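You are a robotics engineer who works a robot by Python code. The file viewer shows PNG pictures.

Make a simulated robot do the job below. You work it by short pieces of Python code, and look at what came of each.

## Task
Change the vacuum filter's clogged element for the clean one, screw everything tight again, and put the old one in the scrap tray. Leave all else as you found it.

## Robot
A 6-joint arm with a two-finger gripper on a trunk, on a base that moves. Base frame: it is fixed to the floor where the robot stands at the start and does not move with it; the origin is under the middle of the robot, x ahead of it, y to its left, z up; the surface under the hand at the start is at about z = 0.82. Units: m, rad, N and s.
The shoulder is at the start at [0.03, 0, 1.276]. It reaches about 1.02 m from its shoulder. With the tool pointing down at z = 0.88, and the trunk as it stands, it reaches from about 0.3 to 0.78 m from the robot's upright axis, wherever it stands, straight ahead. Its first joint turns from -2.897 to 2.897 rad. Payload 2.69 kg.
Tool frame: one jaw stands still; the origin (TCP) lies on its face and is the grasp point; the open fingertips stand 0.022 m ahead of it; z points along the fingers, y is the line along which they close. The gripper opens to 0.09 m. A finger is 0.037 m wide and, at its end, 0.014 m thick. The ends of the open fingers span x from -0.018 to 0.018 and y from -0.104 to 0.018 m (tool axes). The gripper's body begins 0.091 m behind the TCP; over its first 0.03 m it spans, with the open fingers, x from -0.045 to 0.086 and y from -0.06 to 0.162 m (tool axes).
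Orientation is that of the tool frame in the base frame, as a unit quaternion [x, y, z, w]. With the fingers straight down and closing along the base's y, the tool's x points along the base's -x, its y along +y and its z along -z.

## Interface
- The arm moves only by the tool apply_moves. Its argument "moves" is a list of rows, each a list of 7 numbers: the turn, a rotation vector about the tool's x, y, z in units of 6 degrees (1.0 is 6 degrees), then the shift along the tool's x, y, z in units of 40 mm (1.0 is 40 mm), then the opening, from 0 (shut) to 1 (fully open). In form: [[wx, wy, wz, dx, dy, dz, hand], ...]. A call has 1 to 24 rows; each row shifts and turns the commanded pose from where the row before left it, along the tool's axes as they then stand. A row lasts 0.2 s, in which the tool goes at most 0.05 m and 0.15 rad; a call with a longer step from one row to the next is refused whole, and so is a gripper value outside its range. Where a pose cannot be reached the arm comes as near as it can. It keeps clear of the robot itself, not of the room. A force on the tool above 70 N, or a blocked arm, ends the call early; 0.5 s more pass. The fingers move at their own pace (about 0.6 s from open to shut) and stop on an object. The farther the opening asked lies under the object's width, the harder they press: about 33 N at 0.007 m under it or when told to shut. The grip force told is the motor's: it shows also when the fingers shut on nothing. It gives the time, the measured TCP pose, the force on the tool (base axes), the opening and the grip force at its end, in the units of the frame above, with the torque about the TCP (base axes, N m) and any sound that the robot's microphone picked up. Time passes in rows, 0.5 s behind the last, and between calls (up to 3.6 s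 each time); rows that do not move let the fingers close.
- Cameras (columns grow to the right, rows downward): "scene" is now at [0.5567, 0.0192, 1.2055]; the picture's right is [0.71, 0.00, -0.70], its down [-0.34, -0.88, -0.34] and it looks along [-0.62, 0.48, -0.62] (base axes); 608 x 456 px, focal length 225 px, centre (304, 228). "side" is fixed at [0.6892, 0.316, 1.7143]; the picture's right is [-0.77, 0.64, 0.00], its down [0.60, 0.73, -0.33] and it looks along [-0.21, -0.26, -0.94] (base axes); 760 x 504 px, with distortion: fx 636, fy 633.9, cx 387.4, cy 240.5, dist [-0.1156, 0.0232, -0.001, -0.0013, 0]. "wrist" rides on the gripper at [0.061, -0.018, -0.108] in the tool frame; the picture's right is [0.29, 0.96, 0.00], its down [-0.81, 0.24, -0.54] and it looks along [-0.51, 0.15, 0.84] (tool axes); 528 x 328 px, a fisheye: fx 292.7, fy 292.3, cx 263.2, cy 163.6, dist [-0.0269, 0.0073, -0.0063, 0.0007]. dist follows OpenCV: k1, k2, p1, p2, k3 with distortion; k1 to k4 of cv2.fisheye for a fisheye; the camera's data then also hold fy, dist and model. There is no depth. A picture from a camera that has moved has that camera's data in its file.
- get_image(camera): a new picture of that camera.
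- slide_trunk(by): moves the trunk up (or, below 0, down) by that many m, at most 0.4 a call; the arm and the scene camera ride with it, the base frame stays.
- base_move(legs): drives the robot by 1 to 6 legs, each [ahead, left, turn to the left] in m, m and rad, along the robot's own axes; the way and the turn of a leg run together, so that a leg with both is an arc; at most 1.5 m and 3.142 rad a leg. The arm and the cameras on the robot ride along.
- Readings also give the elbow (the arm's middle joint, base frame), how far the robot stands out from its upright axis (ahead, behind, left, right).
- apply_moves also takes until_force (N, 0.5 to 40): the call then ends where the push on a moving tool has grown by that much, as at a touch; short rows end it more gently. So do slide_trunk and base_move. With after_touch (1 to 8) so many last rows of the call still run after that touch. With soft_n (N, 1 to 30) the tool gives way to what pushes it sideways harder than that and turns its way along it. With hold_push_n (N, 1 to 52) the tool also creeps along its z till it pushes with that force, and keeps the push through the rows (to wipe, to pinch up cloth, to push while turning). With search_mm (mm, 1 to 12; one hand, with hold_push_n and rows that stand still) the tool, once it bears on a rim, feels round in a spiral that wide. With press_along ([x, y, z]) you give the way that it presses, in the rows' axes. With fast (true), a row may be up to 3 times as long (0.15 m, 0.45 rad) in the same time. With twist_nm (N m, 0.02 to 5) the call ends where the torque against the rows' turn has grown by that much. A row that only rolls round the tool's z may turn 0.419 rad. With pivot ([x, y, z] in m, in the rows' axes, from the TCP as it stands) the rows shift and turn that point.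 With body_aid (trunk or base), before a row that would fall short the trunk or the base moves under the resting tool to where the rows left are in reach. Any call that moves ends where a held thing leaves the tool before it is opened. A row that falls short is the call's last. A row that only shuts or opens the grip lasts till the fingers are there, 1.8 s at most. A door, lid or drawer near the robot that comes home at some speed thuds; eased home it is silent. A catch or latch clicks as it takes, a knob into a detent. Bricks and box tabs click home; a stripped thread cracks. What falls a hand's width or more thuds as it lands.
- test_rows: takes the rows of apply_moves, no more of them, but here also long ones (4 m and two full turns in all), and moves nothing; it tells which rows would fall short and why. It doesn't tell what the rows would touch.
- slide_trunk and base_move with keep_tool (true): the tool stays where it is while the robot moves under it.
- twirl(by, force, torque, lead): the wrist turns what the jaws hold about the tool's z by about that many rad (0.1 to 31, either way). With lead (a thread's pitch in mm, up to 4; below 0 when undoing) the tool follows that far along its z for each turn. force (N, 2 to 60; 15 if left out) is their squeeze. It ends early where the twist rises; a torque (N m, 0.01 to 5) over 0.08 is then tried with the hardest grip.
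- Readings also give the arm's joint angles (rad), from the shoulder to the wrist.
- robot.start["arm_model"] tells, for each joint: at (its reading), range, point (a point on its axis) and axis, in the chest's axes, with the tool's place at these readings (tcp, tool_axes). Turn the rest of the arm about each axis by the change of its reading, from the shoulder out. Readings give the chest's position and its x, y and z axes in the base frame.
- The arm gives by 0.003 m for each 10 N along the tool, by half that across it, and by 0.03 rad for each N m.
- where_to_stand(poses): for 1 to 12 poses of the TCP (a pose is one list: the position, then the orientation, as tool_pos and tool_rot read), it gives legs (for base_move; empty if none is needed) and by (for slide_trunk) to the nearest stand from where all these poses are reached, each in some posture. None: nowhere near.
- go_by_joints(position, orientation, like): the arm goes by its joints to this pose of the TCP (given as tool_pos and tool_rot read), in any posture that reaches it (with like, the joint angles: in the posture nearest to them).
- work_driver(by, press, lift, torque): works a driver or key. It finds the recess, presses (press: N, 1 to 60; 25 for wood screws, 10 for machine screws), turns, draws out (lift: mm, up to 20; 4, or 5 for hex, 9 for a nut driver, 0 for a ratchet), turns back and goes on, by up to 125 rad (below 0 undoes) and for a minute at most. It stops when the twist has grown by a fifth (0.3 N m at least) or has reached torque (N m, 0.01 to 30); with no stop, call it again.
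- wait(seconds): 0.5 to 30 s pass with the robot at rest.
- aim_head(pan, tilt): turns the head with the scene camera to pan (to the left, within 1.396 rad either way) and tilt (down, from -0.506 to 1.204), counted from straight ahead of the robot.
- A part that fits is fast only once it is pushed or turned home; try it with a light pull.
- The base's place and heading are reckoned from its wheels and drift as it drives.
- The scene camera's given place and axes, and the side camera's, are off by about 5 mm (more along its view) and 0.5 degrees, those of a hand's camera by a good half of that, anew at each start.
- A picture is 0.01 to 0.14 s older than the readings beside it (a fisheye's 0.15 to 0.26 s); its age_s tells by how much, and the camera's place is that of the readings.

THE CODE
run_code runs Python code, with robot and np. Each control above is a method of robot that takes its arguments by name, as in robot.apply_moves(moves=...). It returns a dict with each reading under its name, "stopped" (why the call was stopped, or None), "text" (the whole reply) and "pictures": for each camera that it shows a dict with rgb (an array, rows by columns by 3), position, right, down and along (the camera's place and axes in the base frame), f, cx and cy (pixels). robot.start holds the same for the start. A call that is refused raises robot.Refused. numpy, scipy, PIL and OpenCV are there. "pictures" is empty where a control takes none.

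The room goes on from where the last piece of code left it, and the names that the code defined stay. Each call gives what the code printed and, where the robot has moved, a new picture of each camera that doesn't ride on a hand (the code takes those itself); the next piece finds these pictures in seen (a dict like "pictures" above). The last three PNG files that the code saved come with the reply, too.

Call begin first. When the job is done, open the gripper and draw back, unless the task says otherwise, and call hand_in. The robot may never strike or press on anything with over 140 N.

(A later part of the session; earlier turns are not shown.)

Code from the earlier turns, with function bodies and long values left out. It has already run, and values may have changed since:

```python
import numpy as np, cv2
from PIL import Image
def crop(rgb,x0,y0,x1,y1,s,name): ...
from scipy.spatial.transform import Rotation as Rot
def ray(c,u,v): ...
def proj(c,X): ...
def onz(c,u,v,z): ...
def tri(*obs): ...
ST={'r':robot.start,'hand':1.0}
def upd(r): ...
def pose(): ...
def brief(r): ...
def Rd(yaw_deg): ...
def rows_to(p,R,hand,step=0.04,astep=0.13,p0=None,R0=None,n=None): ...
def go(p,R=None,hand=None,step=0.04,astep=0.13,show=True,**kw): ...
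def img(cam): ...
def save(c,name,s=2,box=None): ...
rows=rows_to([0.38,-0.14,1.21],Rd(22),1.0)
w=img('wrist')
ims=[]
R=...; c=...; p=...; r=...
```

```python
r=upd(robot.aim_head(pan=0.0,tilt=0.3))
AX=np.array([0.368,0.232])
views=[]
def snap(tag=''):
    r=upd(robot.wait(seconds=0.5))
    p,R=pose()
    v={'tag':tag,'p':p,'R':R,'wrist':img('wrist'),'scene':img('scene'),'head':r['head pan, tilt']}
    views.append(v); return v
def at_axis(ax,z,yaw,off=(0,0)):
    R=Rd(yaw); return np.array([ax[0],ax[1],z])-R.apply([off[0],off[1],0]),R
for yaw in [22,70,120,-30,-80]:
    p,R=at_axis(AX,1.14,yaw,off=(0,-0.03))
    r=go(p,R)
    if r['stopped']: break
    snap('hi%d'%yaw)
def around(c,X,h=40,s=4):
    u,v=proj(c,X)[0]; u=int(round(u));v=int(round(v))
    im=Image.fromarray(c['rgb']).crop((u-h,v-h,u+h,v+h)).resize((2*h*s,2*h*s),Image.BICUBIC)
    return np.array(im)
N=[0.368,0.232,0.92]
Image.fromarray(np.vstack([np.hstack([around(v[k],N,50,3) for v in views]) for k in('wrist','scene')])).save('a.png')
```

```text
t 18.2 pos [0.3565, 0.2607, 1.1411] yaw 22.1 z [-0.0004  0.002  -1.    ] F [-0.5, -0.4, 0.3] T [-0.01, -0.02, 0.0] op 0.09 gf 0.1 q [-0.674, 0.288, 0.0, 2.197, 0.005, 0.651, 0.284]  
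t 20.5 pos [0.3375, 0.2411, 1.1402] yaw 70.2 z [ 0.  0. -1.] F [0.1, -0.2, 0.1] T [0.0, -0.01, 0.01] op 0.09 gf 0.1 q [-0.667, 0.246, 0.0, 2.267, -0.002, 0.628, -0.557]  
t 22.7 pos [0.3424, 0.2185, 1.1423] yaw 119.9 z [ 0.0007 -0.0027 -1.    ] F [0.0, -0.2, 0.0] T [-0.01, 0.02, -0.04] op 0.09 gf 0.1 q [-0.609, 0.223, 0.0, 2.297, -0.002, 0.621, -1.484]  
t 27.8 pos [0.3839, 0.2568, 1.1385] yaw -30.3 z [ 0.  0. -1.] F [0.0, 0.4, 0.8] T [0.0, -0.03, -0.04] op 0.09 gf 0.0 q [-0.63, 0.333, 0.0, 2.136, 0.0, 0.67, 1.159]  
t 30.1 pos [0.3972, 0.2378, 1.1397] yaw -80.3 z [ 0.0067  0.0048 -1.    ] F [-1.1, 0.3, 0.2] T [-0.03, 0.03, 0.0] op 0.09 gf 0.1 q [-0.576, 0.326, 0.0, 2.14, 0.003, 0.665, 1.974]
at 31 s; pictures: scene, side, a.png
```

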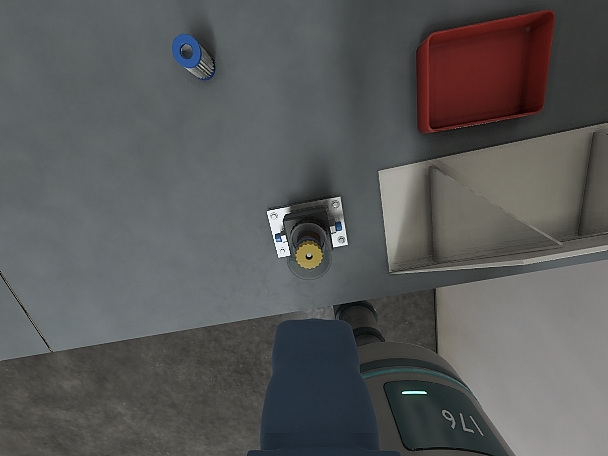

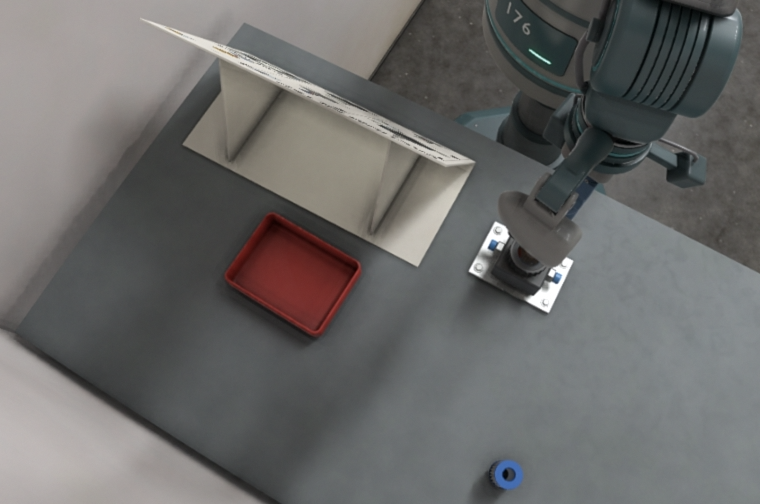

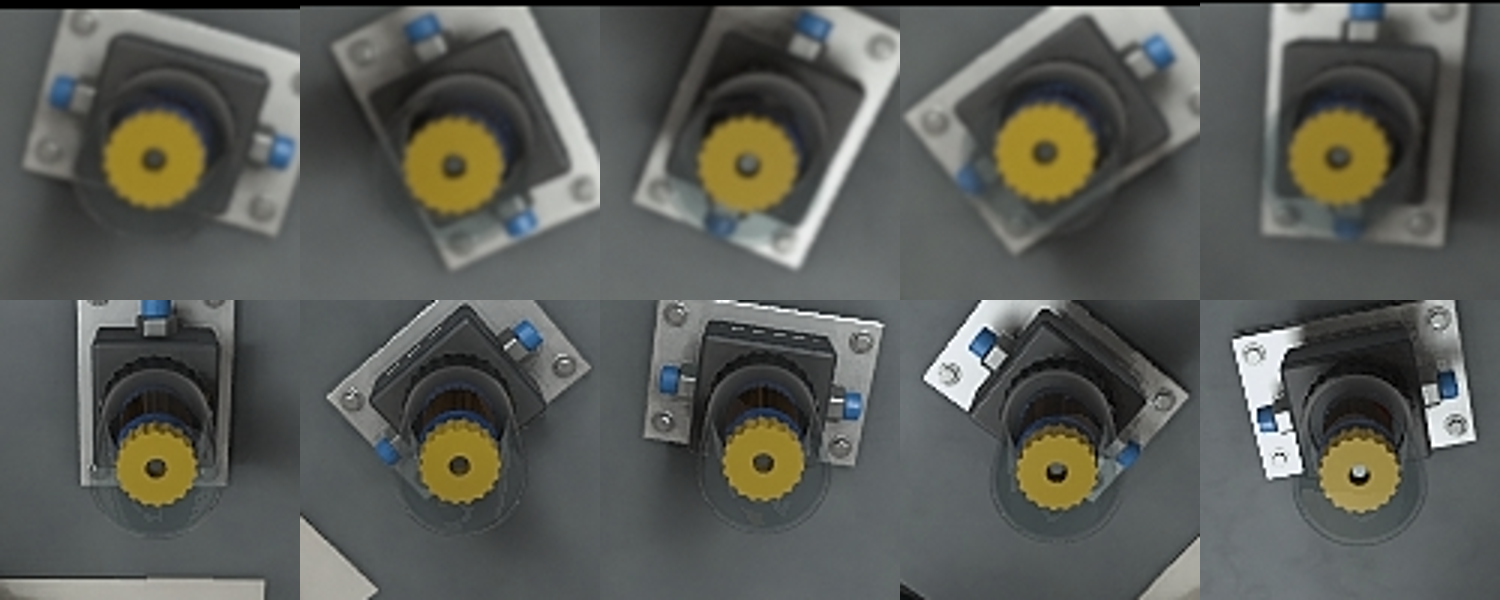

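```python
p,R=at_axis(AX,1.14,-30,off=(0,-0.03)); r=go(p,R)
for yaw in [-30,22,70]:
    p,R=at_axis(AX,1.04,yaw,off=(0,-0.03))
    r=go(p,R)
    if r['stopped']: break
    snap('lo%d'%yaw)
p,R=at_axis(AX,1.06,22,off=(0,-0.03)); r=go(p,R)
Image.fromarray(np.vstack([np.hstack([around(v[k],N,80,3) for v in views[5:]]) for k in('wrist','scene')])).save('a.png')
```

```text
t 32.3 pos [0.382, 0.2589, 1.1397] yaw -30.1 z [-0.0021 -0.0077 -1.    ] F [-0.3, 0.1, -0.8] T [0.0, -0.04, 0.01] op 0.09 gf 0.0 q [-0.637, 0.333, 0.0, 2.131, -0.009, 0.682, 1.171]  
t 33.5 pos [0.3826, 0.257, 1.0407] yaw -29.7 z [ 0.003   0.0034 -1.    ] F [-0.9, -0.1, 0.5] T [0.01, 0.01, 0.02] op 0.09 gf 0.2 q [-0.632, 0.538, 0.0, 2.175, 0.003, 0.426, 1.148]  
t 35.7 pos [0.3561, 0.2591, 1.0405] yaw 21.9 z [ 0.0027 -0.0035 -1.    ] F [0.4, -0.7, 0.1] T [0.02, -0.02, 0.04] op 0.09 gf 0.0 q [-0.675, 0.511, 0.0, 2.232, -0.012, 0.396, 0.302]  
t 37.9 pos [0.3407, 0.2433, 1.0393] yaw 70.2 z [-0.0018  0.0061 -1.    ] F [-0.4, -0.2, 0.1] T [0.02, -0.03, 0.01] op 0.09 gf 0.1 q [-0.661, 0.487, 0.0, 2.3, 0.009, 0.351, -0.572]  
t 40.2 pos [0.3573, 0.2604, 1.0611] yaw 21.6 z [-0.0059 -0.0011 -1.    ] F [0.4, 0.1, 0.5] T [0.02, 0.0, 0.01] op 0.09 gf 0.0 q [-0.67, 0.466, 0.0, 2.227, 0.007, 0.45, 0.284]
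at 40 s; pictures: scene, side, a.png
```

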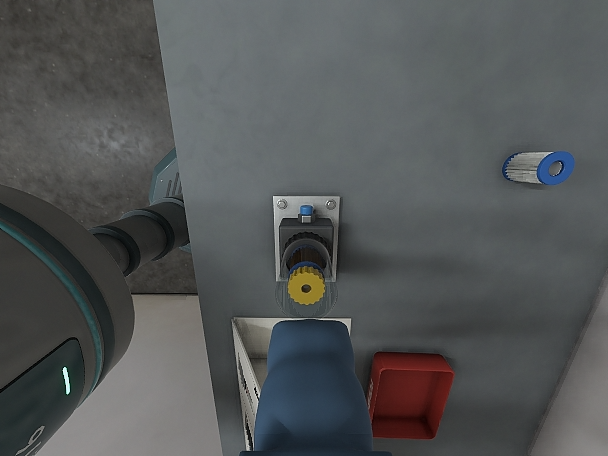

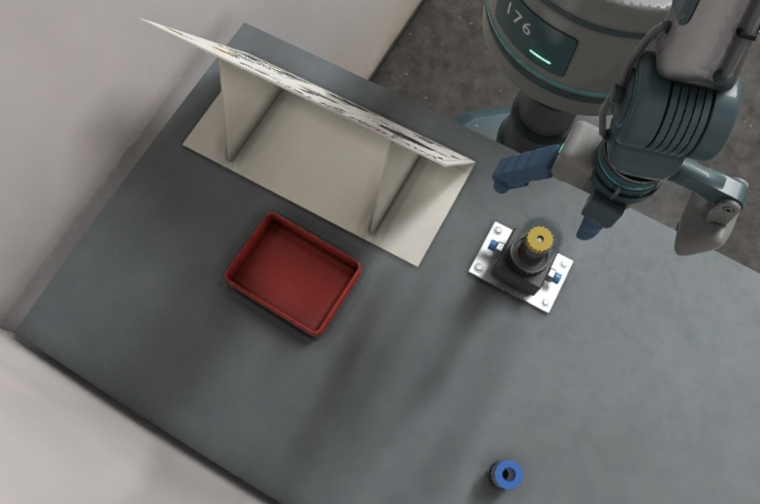

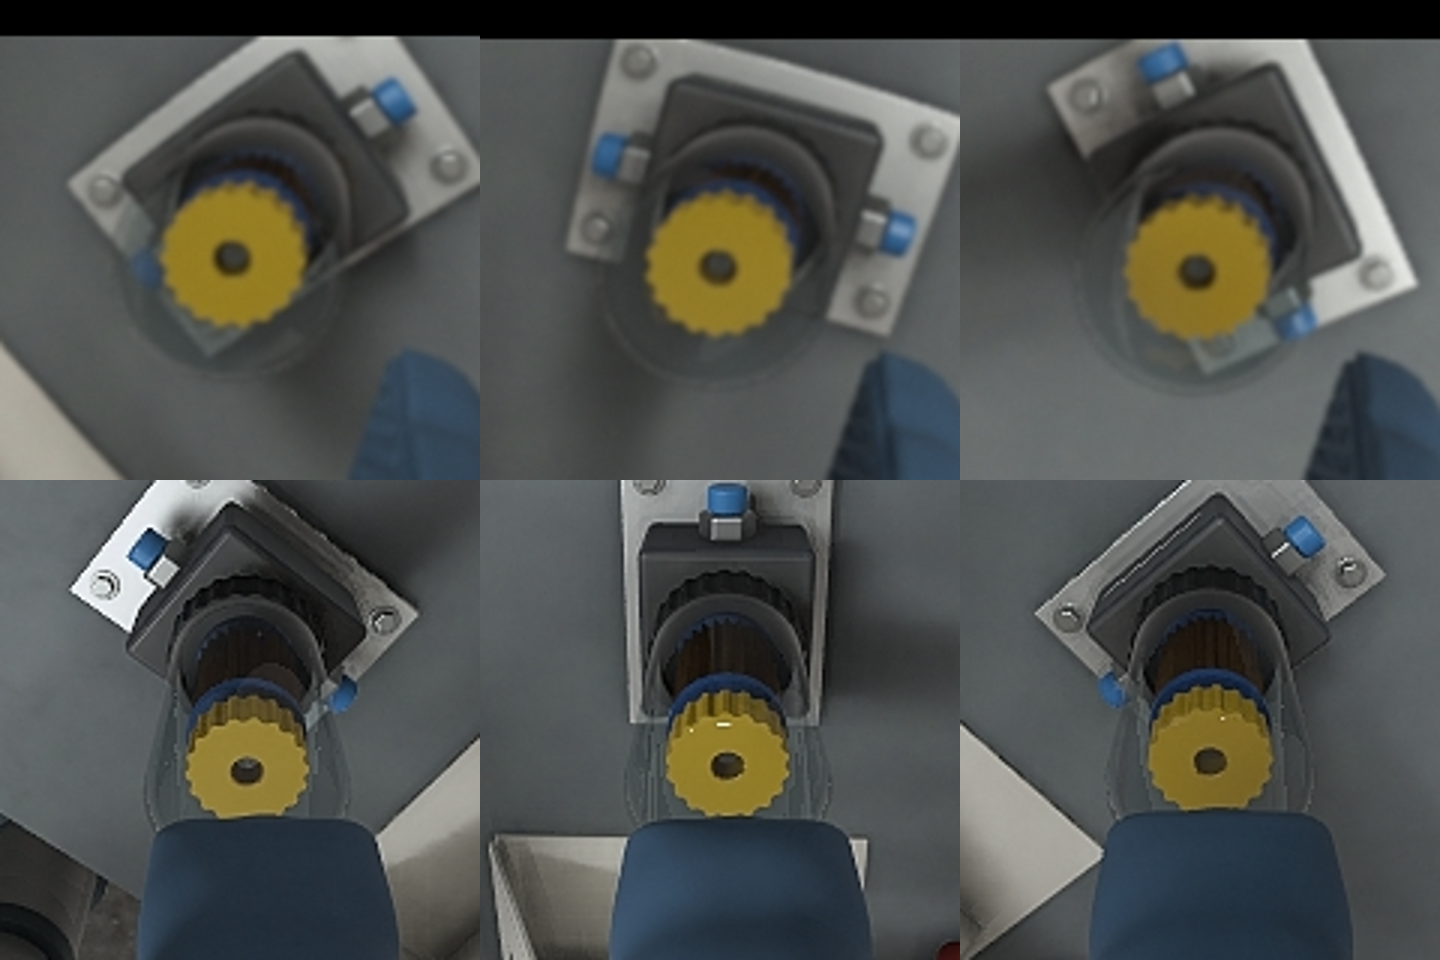

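```python
from scipy import ndimage as ndi
from scipy.optimize import least_squares
def hole_center(c,X,h=45):
    u,v=proj(c,X)[0]; u0=max(int(u)-h,0);v0=max(int(v)-h,0)
    a=c['rgb'][v0:int(v)+h,u0:int(u)+h].astype(float)
    a=cv2.resize(a,None,fx=4,fy=4,interpolation=cv2.INTER_CUBIC)
    y=(a[...,0]+a[...,1])/2-a[...,2]
    top=np.percentile(y[y>40],70)
    m=y>top*0.6
    lab,n=ndi.label(m); k=np.argmax(ndi.sum(m,lab,range(1,n+1)))+1; m=lab==k
    hm=ndi.binary_fill_holes(m)&~m
    lab,n=ndi.label(hm); k=np.argmax(ndi.sum(hm,lab,range(1,n+1)))+1
    yy,xx=ndi.center_of_mass(lab==k)
    return np.array([u0+(xx+.5)/4-.5,v0+(yy+.5)/4-.5])
obs=[]
for i,v in enumerate(views):
    for k in('wrist','scene'):
        uv=hole_center(v[k],[0.368,0.232,0.94]); obs.append((i,k,'nut',uv))
for k in('wrist','scene'):
    print(k,tri(*[(views[i][kk],*uv) for i,kk,_,uv in obs if kk==k]))
def corr(c,e):
    c=dict(c); M=np.stack([c['right'],c['down'],c['along']],1)
    c['position']=np.array(c['position'])+M@e[:3]
    M2=M@Rot.from_rotvec(e[3:6]).as_matrix()
    c['right'],c['down'],c['along']=M2.T
    return c
def res(x):
    E={'wrist':x[0:6],'scene':x[6:12]}; out=[]
    for i,k,n,uv in obs: out+=list((proj(corr(views[i][k],E[k]),x[12:15])[0]-uv)/0.4)
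    out+=list(x[0:3]/0.002)+list(x[3:6]/0.004)+list(x[6:9]/0.004)+list(x[9:12]/0.007)
    return np.array(out)
x0=np.r_[np.zeros(12),0.368,0.232,0.94]
s=least_squares(res,x0,x_scale=0.001)
print(s.x); print((s.fun[:-12]*0.4).reshape(-1,4))
print(np.sqrt(np.diag(np.linalg.inv(s.jac.T@s.jac))))
```

```text
wrist (array([0.3657, 0.2331, 0.946 ]), [0.0007, 0.0012, 0.002, 0.0014, 0.0006, 0.0006, 0.0014, 0.0008])
scene (array([0.3678, 0.2328, 0.9423]), [0.0018, 0.0036, 0.0055, 0.0027, 0.0046, 0.0034, 0.0018, 0.0023])
[-0.0014 -0.0008  0.0002 -0.0075  0.0014  0.0009 -0.0026  0.0039 -0.001
 -0.0027 -0.0037  0.0025  0.3657  0.2327  0.9524]
[[-0.7234 -0.3959  0.3116 -0.3029]
 [-0.9863 -0.6617  0.4603  0.0613]
 [ 0.6513  1.1705  0.2456  0.4707]
 [ 0.6623  0.7516 -0.3807 -0.3436]
 [ 0.7511 -0.0216 -0.7135  0.1408]
 [-0.8092  0.6615 -0.7088 -0.2246]
 [-0.471  -0.9835  0.0931 -0.0961]
 [ 0.9779 -0.2593  0.6365  0.3327]]
[0.0007 0.0012 0.0018 0.0026 0.0028 0.0036 0.0009 0.0021 0.003  0.0055
 0.0032 0.0066 0.0001 0.0001 0.0028]
at 40 s; pictures: none, as the robot has not moved
```

```python
AX=np.array([0.3657,0.2327])
r=go([0.40,0.29,1.13],Rd(22))
r=go([0.62,0.304,1.13],Rd(40))
r=upd(robot.aim_head(pan=1.1,tilt=0.0))
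r=go([0.62,0.304,0.88],Rd(40))
v=snap('side1')
c=v['scene'];print(c['position'])
Image.fromarray(around(c,[*AX,0.90],130,4)).save('a.png')
save(v['wrist'],'b.png')
```

```text
t 41.4 pos [0.3998, 0.2894, 1.129] yaw 22.3 z [ 0.0035  0.0027 -1.    ] F [0.9, 0.4, -0.2] T [-0.01, 0.0, 0.0] op 0.09 gf 0.1 q [-0.663, 0.407, 0.0, 2.047, 0.002, 0.681, 0.272]  
t 43.2 pos [0.6202, 0.3027, 1.1324] yaw 40.0 z [ 0.0026 -0.0012 -1.    ] F [0.2, -0.4, -0.5] T [-0.02, 0.03, 0.0] op 0.09 gf 0.0 q [-0.475, 0.794, 0.0, 1.319, -0.002, 1.025, -0.22]  
t 46.9 pos [0.6191, 0.3058, 0.8807] yaw 40.0 z [ 0.0026 -0.0012 -1.    ] F [0.2, -0.1, -0.2] T [-0.01, -0.02, -0.03] op 0.09 gf 0.1 q [-0.48, 1.197, 0.0, 1.262, -0.003, 0.677, -0.213]  
[0.4813 0.341  1.0001]
at 47 s; pictures: scene, side, a.png, b.png
```

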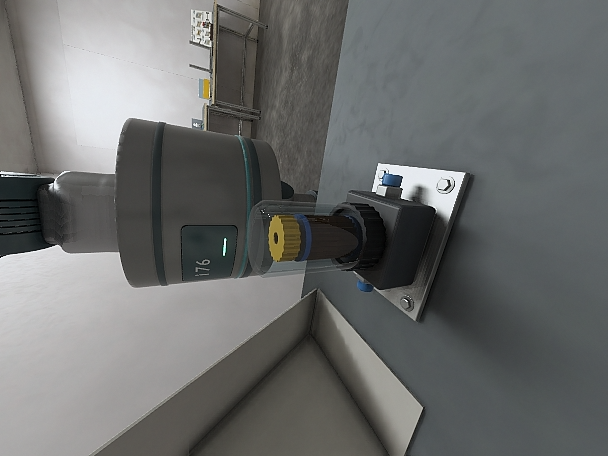

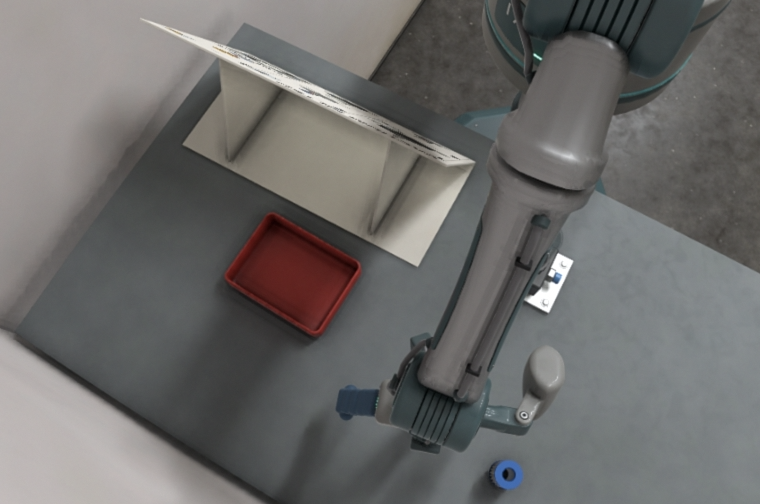

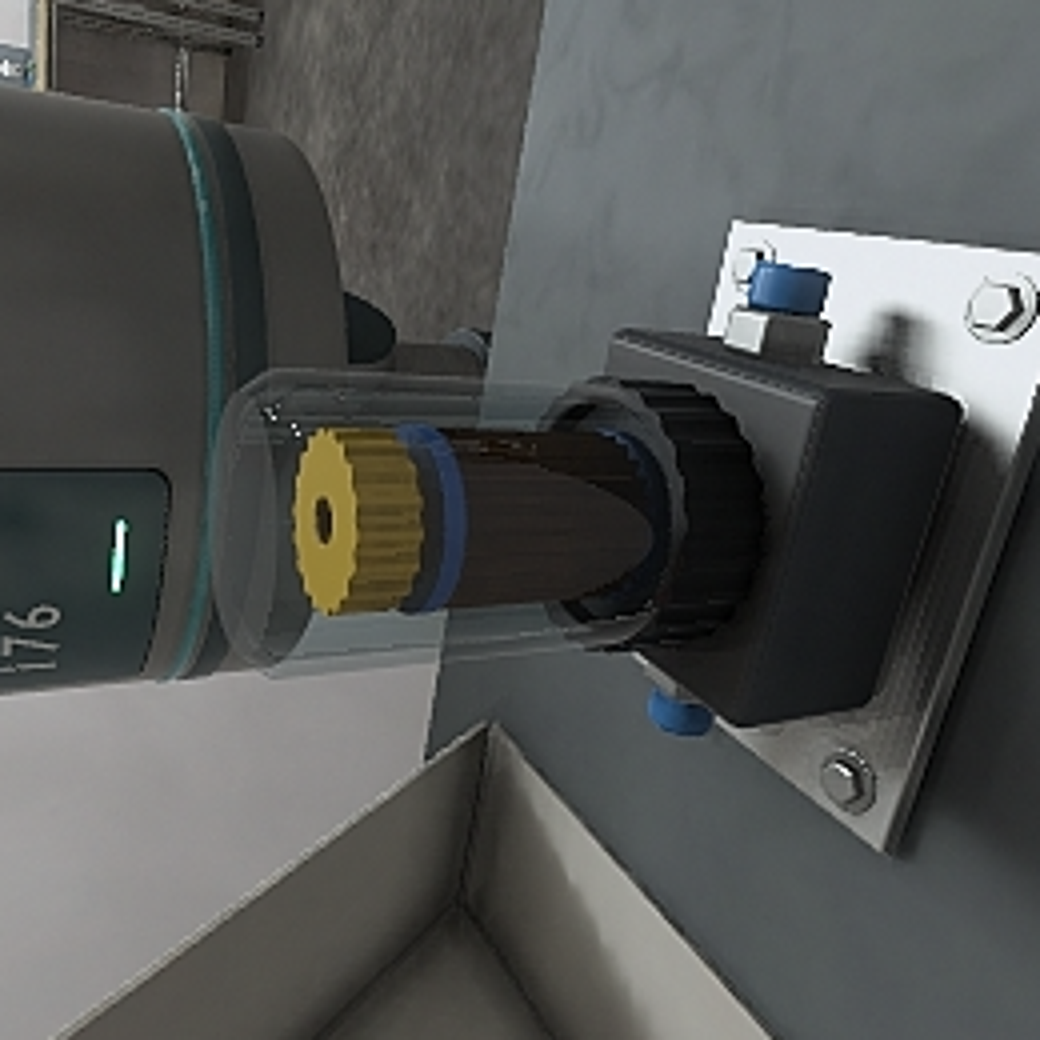

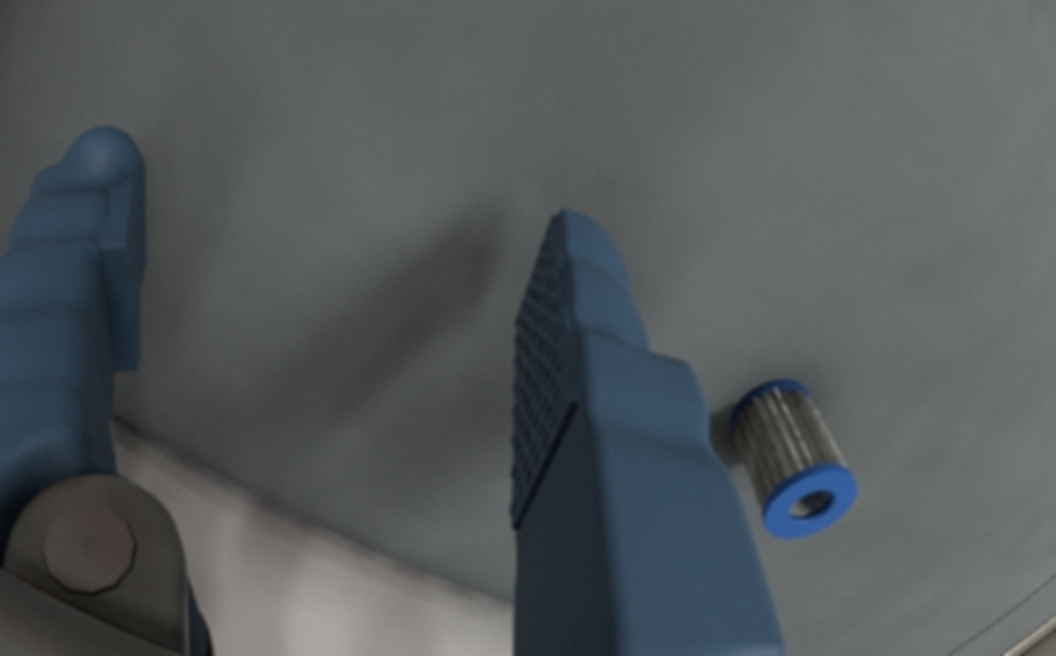

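```python
uv=hole_center(views[8]['scene'],[*AX,0.95]); print(uv)
obs.append((8,'scene','nut',uv))
s=least_squares(res,x0,x_scale=0.001)
print(s.x); print((s.fun[:-12]*0.4).reshape(-1,2).T)
print(np.sqrt(np.diag(np.linalg.inv(s.jac.T@s.jac))))
E={'wrist':s.x[0:6].copy(),'scene':s.x[6:12].copy()}
def circ(ax,z,r,n=72):
    t=np.linspace(0,2*np.pi,n); return np.stack([ax[0]+r*np.cos(t),ax[1]+r*np.sin(t),np.full(n,z)],1)
def overlay(c,X,h,s,curves,rot=0,gamma=1.0):
    u,v=proj(c,X)[0]; u=int(round(u));v=int(round(v))
    im=np.array(Image.fromarray(c['rgb']).crop((u-h,v-h,u+h,v+h)).resize((2*h*s,2*h*s),Image.BICUBIC))
    if gamma!=1: im=(255*(im/255.)**gamma).astype(np.uint8)
    cols=[(255,0,0),(0,255,0),(0,255,255),(255,0,255),(255,255,0),(255,128,0)]
    for j,cu in enumerate(curves):
        q=(proj(c,cu)-[u-h,v-h]+0.5)*s-0.5
        for a in q: cv2.circle(im,(int(round(a[0])),int(round(a[1]))),1,cols[j%6],-1)
    return np.ascontiguousarray(np.rot90(im,rot))
A=s.x[12:14]; zn=s.x[14]
c=corr(views[8]['scene'],E['scene'])
Image.fromarray(overlay(c,[*A,0.90],100,6,[circ(A,zn,0.017),circ(A,zn-0.015,0.017),circ(A,0.964,0.026),circ(A,0.88,0.029),circ(A,0.864,0.029),circ(A,zn-0.022,0.018)],rot=-1,gamma=0.7)).save('a.png')
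```

```text
[275.5229 237.6961]
[-0.0006 -0.0031  0.0008 -0.0097  0.0004  0.0003 -0.0029  0.0007  0.0029
 -0.0067 -0.0029  0.0006  0.3657  0.2327  0.9463]
[[-0.7627  0.3017 -1.0039  0.4565  0.6029  0.243   0.6193 -0.3682  0.7096
  -0.6995 -0.7256 -0.6605 -0.394   0.1279  0.9676  0.6529 -0.0958]
 [-0.3112 -0.2371 -0.5883  0.1159  1.2293  0.5335  0.8688 -0.2949  0.0868
   0.2042  0.5671 -0.303  -1.0796 -0.1817 -0.4329  0.2934 -0.0152]]
[0.0007 0.0007 0.0018 0.0023 0.0027 0.0036 0.0009 0.0008 0.0018 0.0033
 0.003  0.006  0.0001 0.0001 0.0007]
at 47 s; pictures: a.png
```

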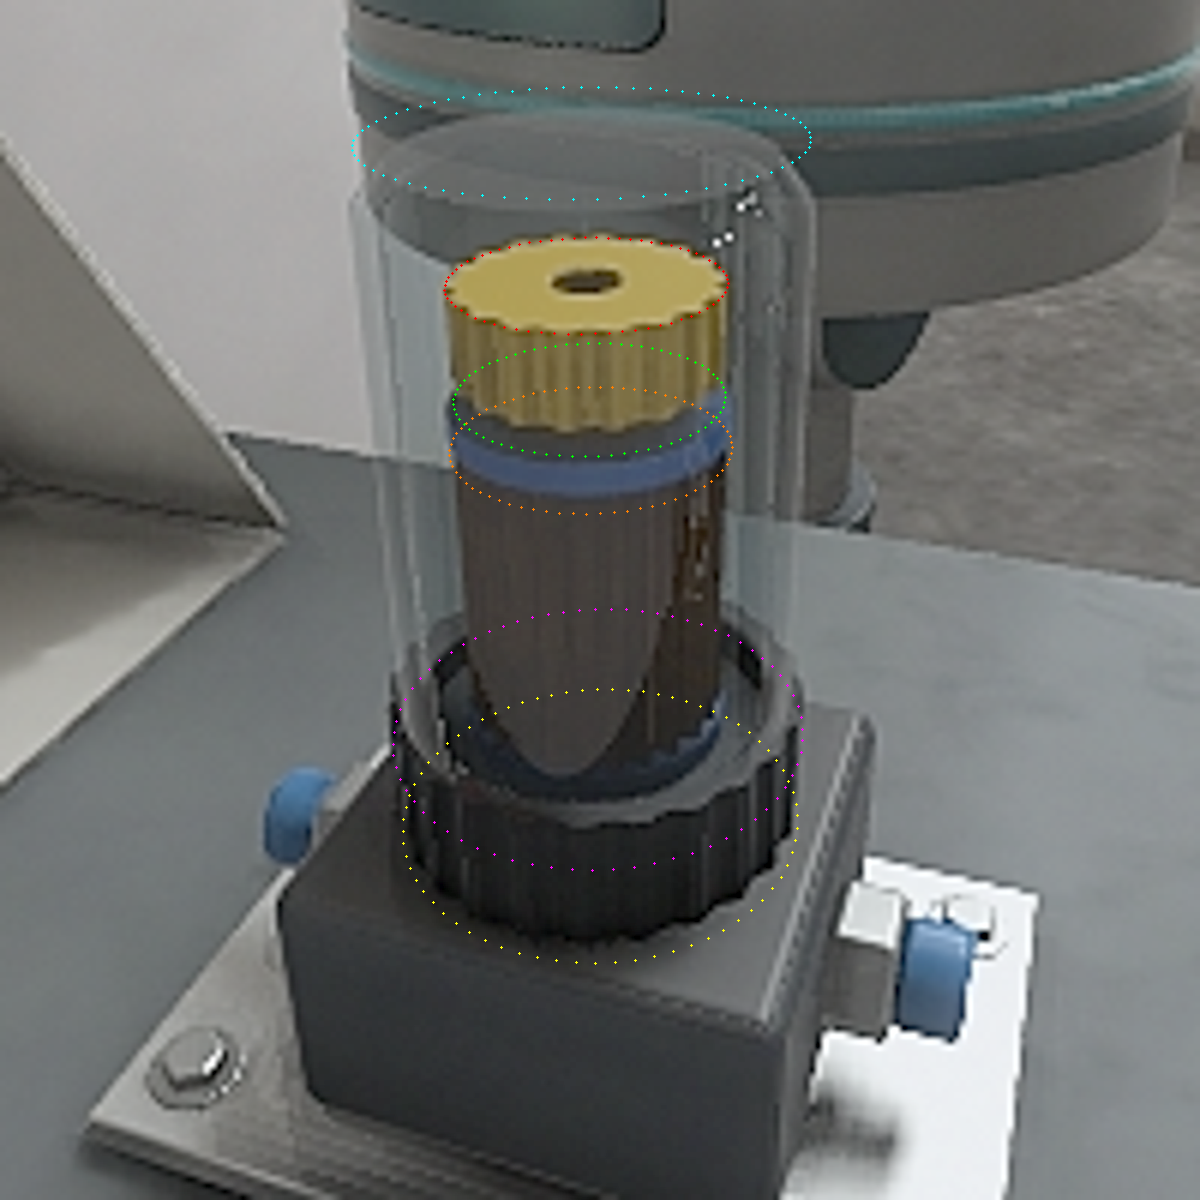

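```python
r=go([0.60,0.32,1.0],Rd(30))
r=upd(robot.aim_head(pan=-0.6,tilt=0.55))
def grip(h,n=1):
    ST['hand']=h
    r=upd(robot.apply_moves(moves=[[0,0,0,0,0,0,h]]*n)); return r
def toolcam(c,p=None,R=None):
    if p is None: p,R=pose()
    c=dict(c); c['position']=R.inv().apply(np.array(c['position'])-p)
    for k in('right','down','along'): c[k]=R.inv().apply(c[k])
    return c
ims=[];jaw={}
for w_ in [0.09,0.053,0.034,0.0]:
    r=grip(w_/0.09); brief(r)
    w=img('wrist'); sc=img('scene'); jaw[w_]=(toolcam(corr(w,E['wrist'])),toolcam(corr(sc,E['scene'])))
    c=jaw[w_][0]
    im=cv2.resize(w['rgb'],None,fx=1.5,fy=1.5,interpolation=cv2.INTER_CUBIC)
    im=(255*(im/255.)**0.7).astype(np.uint8)
    for y in [0,-w_]:
        for x in [0,0.012]:
            for z in np.arange(-0.04,0.0225,0.01).tolist()+[0.022]:
                q=(proj(c,[x,y,z])[0]+.5)*1.5-.5
                cv2.circle(im,(int(q[0]),int(q[1])),2,(255,0,0) if abs(z)>1e-6 else (0,255,0),-1)
    ims.append(im)
Image.fromarray(np.vstack([np.hstack(ims[:2]),np.hstack(ims[2:])])).save('a.png')
Image.fromarray(np.vstack([np.hstack([jaw[k][1]['rgb'] for k in kk]) for kk in([0.09,0.053],[0.034,0.0])])).save('b.png')
r=grip(1.0)
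```

```text
t 48.7 pos [0.6013, 0.32, 0.9989] yaw 30.1 z [ 0.0019  0.0005 -1.    ] F [0.3, 0.0, 0.9] T [0.0, 0.02, 0.02] op 0.09 gf 0.0 q [-0.511, 0.962, 0.0, 1.389, 0.0, 0.785, -0.014]  
t 51.0 pos [0.601, 0.3201, 0.9988] yaw 30.3 z [-0.0005  0.0019 -1.    ] F [-1.2, -0.8, -0.4] T [0.03, 0.0, 0.0] op 0.09 gf 0.0 q [-0.511, 0.962, 0.0, 1.389, 0.002, 0.787, -0.016]  
t 51.8 pos [0.6013, 0.3199, 0.9985] yaw 30.1 z [-0.0019 -0.0005 -1.    ] F [0.0, 0.7, -0.6] T [0.0, 0.0, 0.0] op 0.0529 gf 0.0 q [-0.511, 0.963, 0.0, 1.388, 0.002, 0.791, -0.016]  
t 52.4 pos [0.5999, 0.3201, 0.9991] yaw 30.1 z [-0.0019 -0.0005 -1.    ] F [0.2, 0.1, 0.1] T [-0.02, -0.01, 0.02] op 0.0341 gf 0.1 q [-0.513, 0.962, 0.0, 1.388, 0.0, 0.791, -0.014]  
t 53.2 pos [0.6003, 0.3197, 0.9988] yaw 30.1 z [-0.0058 -0.0016 -1.    ] F [0.4, 0.1, 0.7] T [0.0, 0.0, -0.03] op 0.0 gf 25.1 q [-0.511, 0.963, 0.0, 1.386, 0.0, 0.792, -0.014]
at 55 s; pictures: scene, side, a.png, b.png
```

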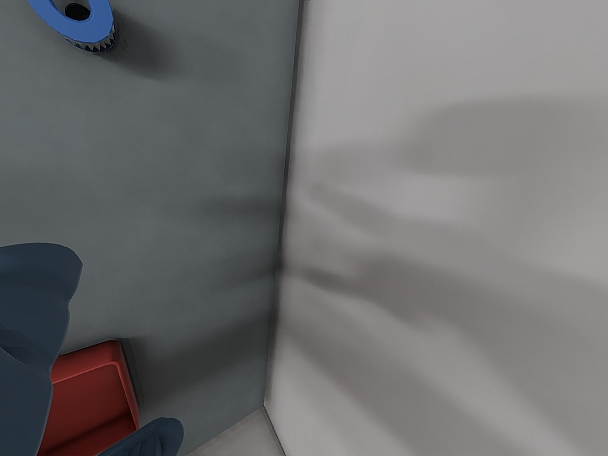

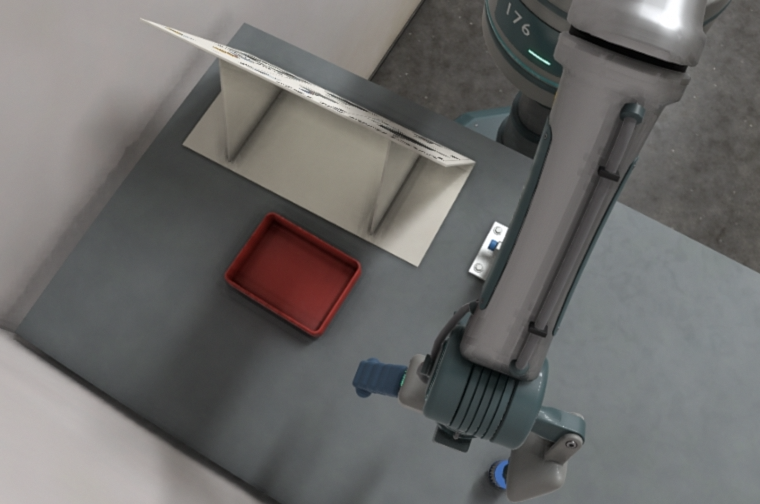

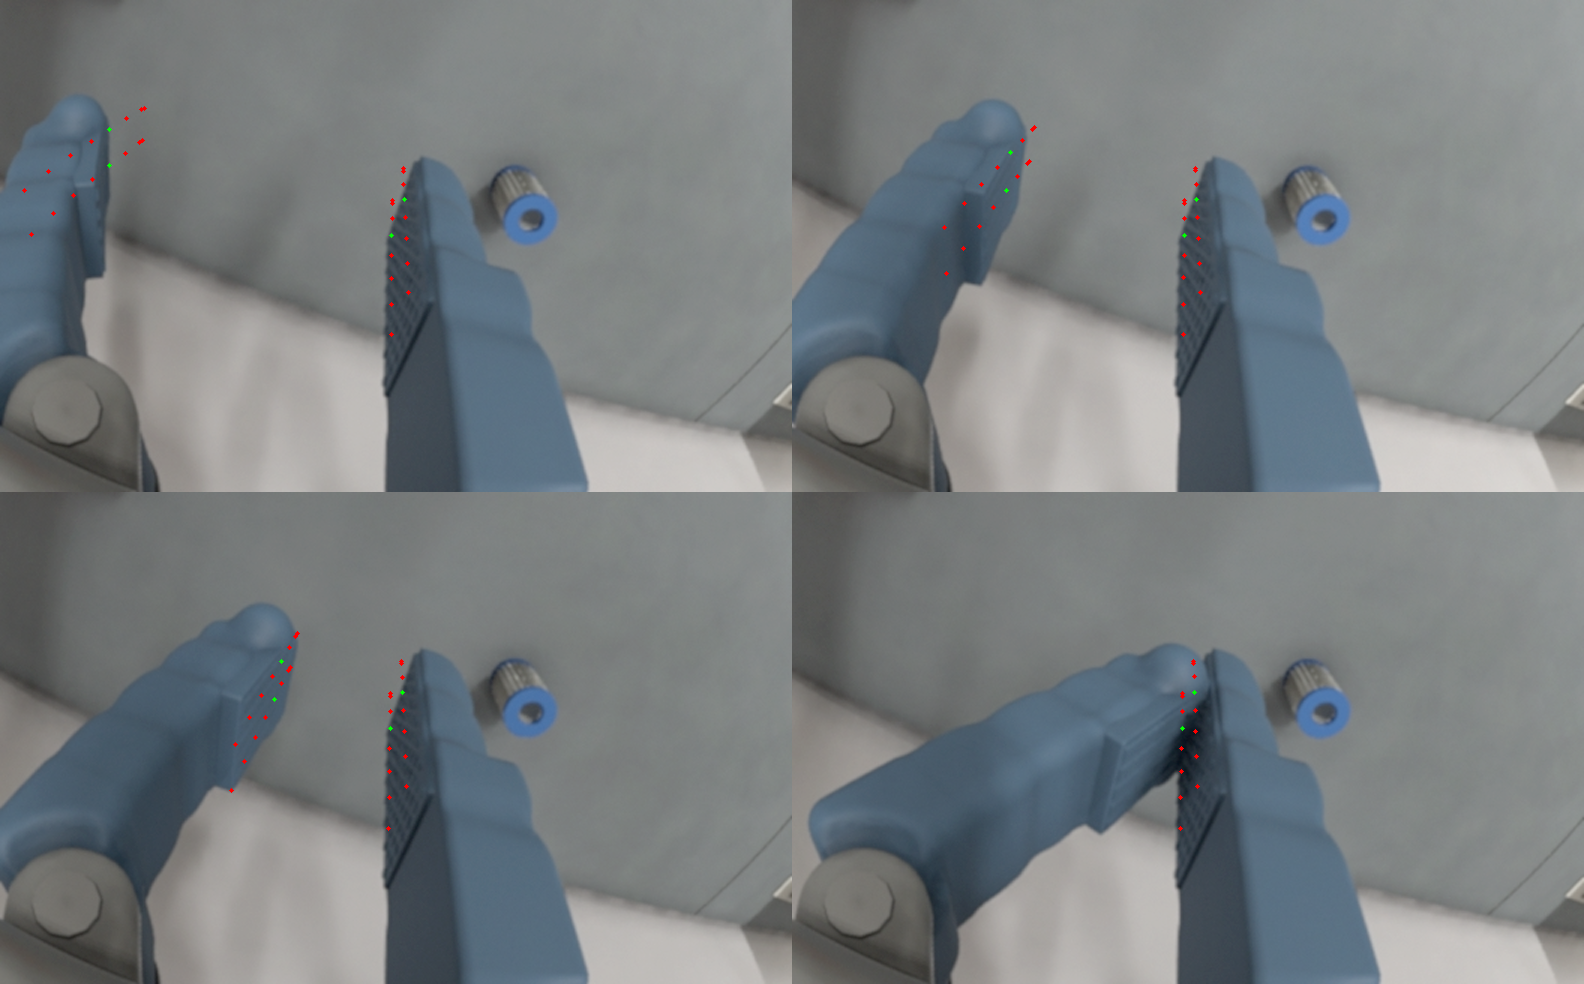

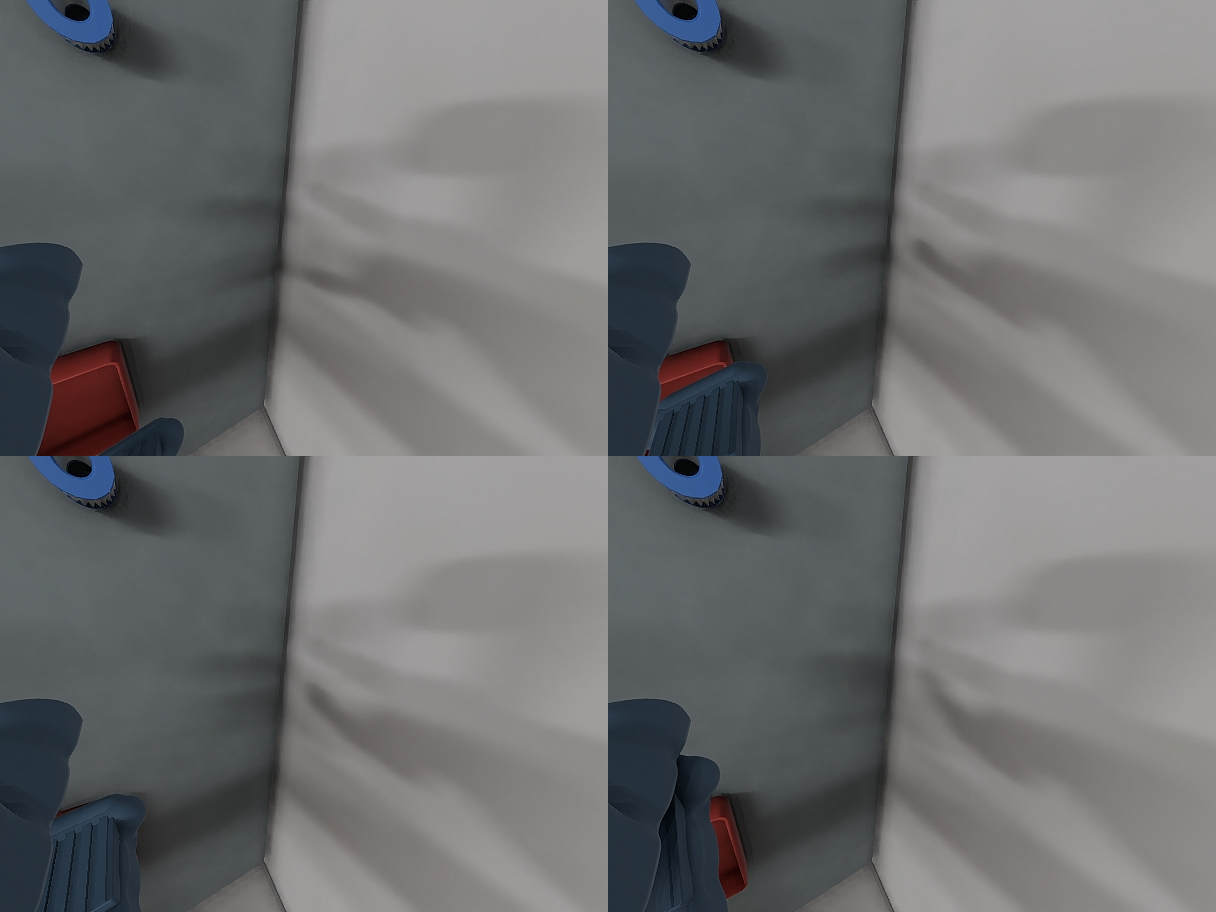

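```python
def onx(c,u,v,x):
    o,d=ray(c,u,v); return o+d*(x-o[0])/d[0]
# rectified profile on the plane x=const (tool frame)
def profile(c,x,s=5000,yr=(-0.12,0.03),zr=(-0.09,0.04)):
    ys=np.arange(yr[0],yr[1],1/s); zs=np.arange(zr[0],zr[1],1/s)
    Y,Z=np.meshgrid(ys,zs); q=proj(c,np.stack([np.full(Y.size,x),Y.ravel(),Z.ravel()],1)).astype(np.float32)
    im=cv2.remap(c['rgb'],q[:,0].reshape(Y.shape),q[:,1].reshape(Y.shape),cv2.INTER_CUBIC)
    im=(255*(im/255.)**0.65).astype(np.uint8)
    for y in np.arange(-0.12,0.031,0.01):
        for z in np.arange(-0.09,0.041,0.01):
            cv2.circle(im,(int(round((y-yr[0])*s)),int(round((z-zr[0])*s))),2 if abs(y)<1e-6 or abs(z)<1e-6 else 1,(255,0,0),-1)
    return im
ims=[profile(jaw[k][0],0.017) for k in [0.09,0.053,0.034,0.0]]
Image.fromarray(np.vstack([np.hstack(ims[:2]),np.hstack(ims[2:])])).save('a.png')
```

```text
at 55 s; pictures: a.png
```

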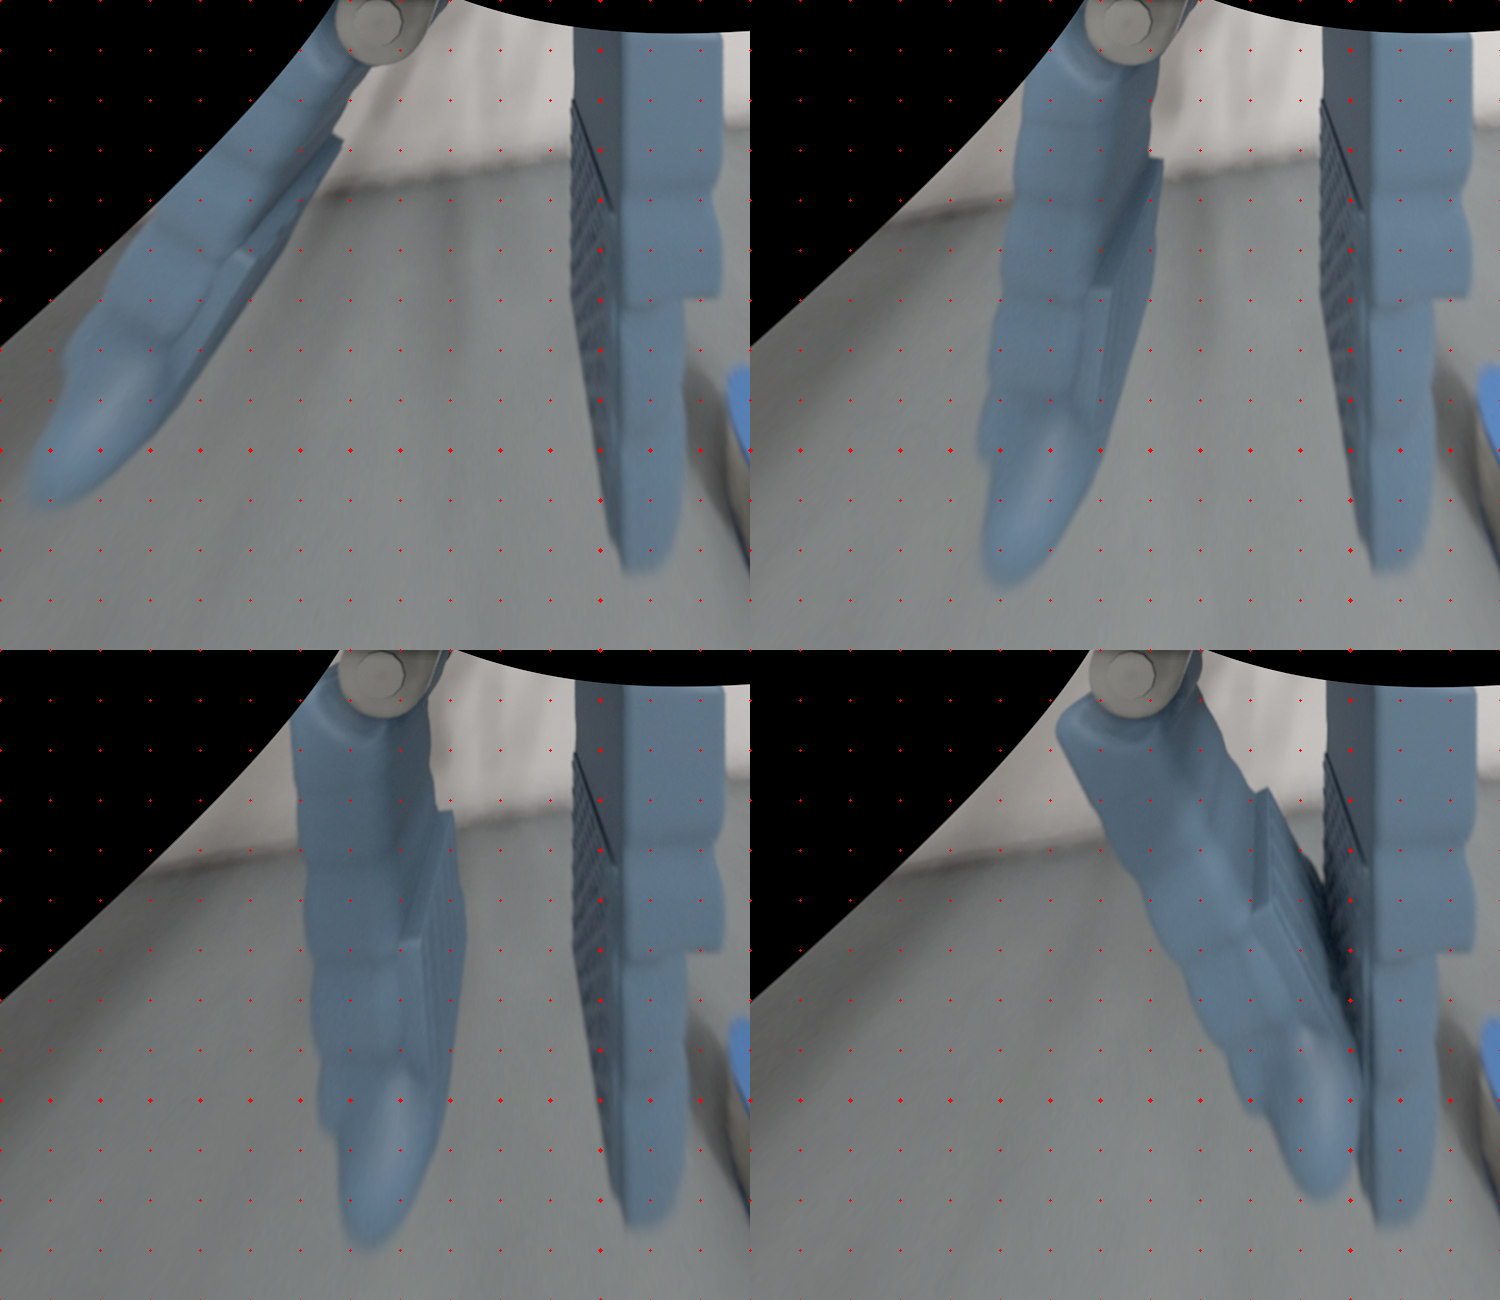

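```python
r=upd(robot.aim_head(pan=-0.5,tilt=0.35))
r=go([0.58,0.32,1.13],Rd(22))
AX=np.array([0.3657,0.2327])
def goto(p,R,tol=0.0008,n=3,**kw):
    r=go(p,R,show=False,**kw)
    for i in range(n):
        if r['stopped']: break
        pp,RR=pose()
        if np.linalg.norm(pp-p)<tol and (RR.inv()*R).magnitude()<0.006: break
        r=go(p,R,show=False,**kw)
    brief(r); return r
p,R=at_axis(AX,1.13,22,off=(0,-0.031)); r=go(p,R)
p,R=at_axis(AX,0.995,22,off=(0,-0.031)); r=goto(p,R,hand=0.95)
v=snap('pre')
c=corr(v['wrist'],E['wrist'])
Image.fromarray(overlay(c,[*AX,0.94],110,5,[circ(AX,0.9463,0.017),circ(AX,0.957,0.0265),circ(AX,0.887,0.029)],gamma=0.7)).save('a.png')
uv=hole_center(v['wrist'],[*AX,0.946],60); print(onz(c,*uv,0.9463))
```

```text
t 57.1 pos [0.5791, 0.3185, 1.1323] yaw 21.8 z [ 0.0016  0.0023 -1.    ] F [-0.2, 0.4, 0.4] T [-0.02, 0.02, -0.01] op 0.0896 gf 0.1 q [-0.524, 0.73, 0.0, 1.443, 0.005, 0.962, 0.141]  
t 58.7 pos [0.3577, 0.2609, 1.1301] yaw 22.3 z [ 0.0032  0.0047 -1.    ] F [0.2, -0.4, -0.5] T [0.01, 0.06, -0.03] op 0.0896 gf 0.1 q [-0.67, 0.318, 0.0, 2.197, 0.003, 0.621, 0.278]  
t 61.2 pos [0.3533, 0.2614, 0.9946] yaw 21.9 z [ 0.  0. -1.] F [0.4, 0.3, 0.3] T [0.02, 0.0, 0.03] op 0.0859 gf 0.0 q [-0.682, 0.623, 0.0, 2.231, -0.002, 0.284, 0.302]  
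[0.3651 0.2322 0.9463]
at 62 s; pictures: scene, side, a.png
```

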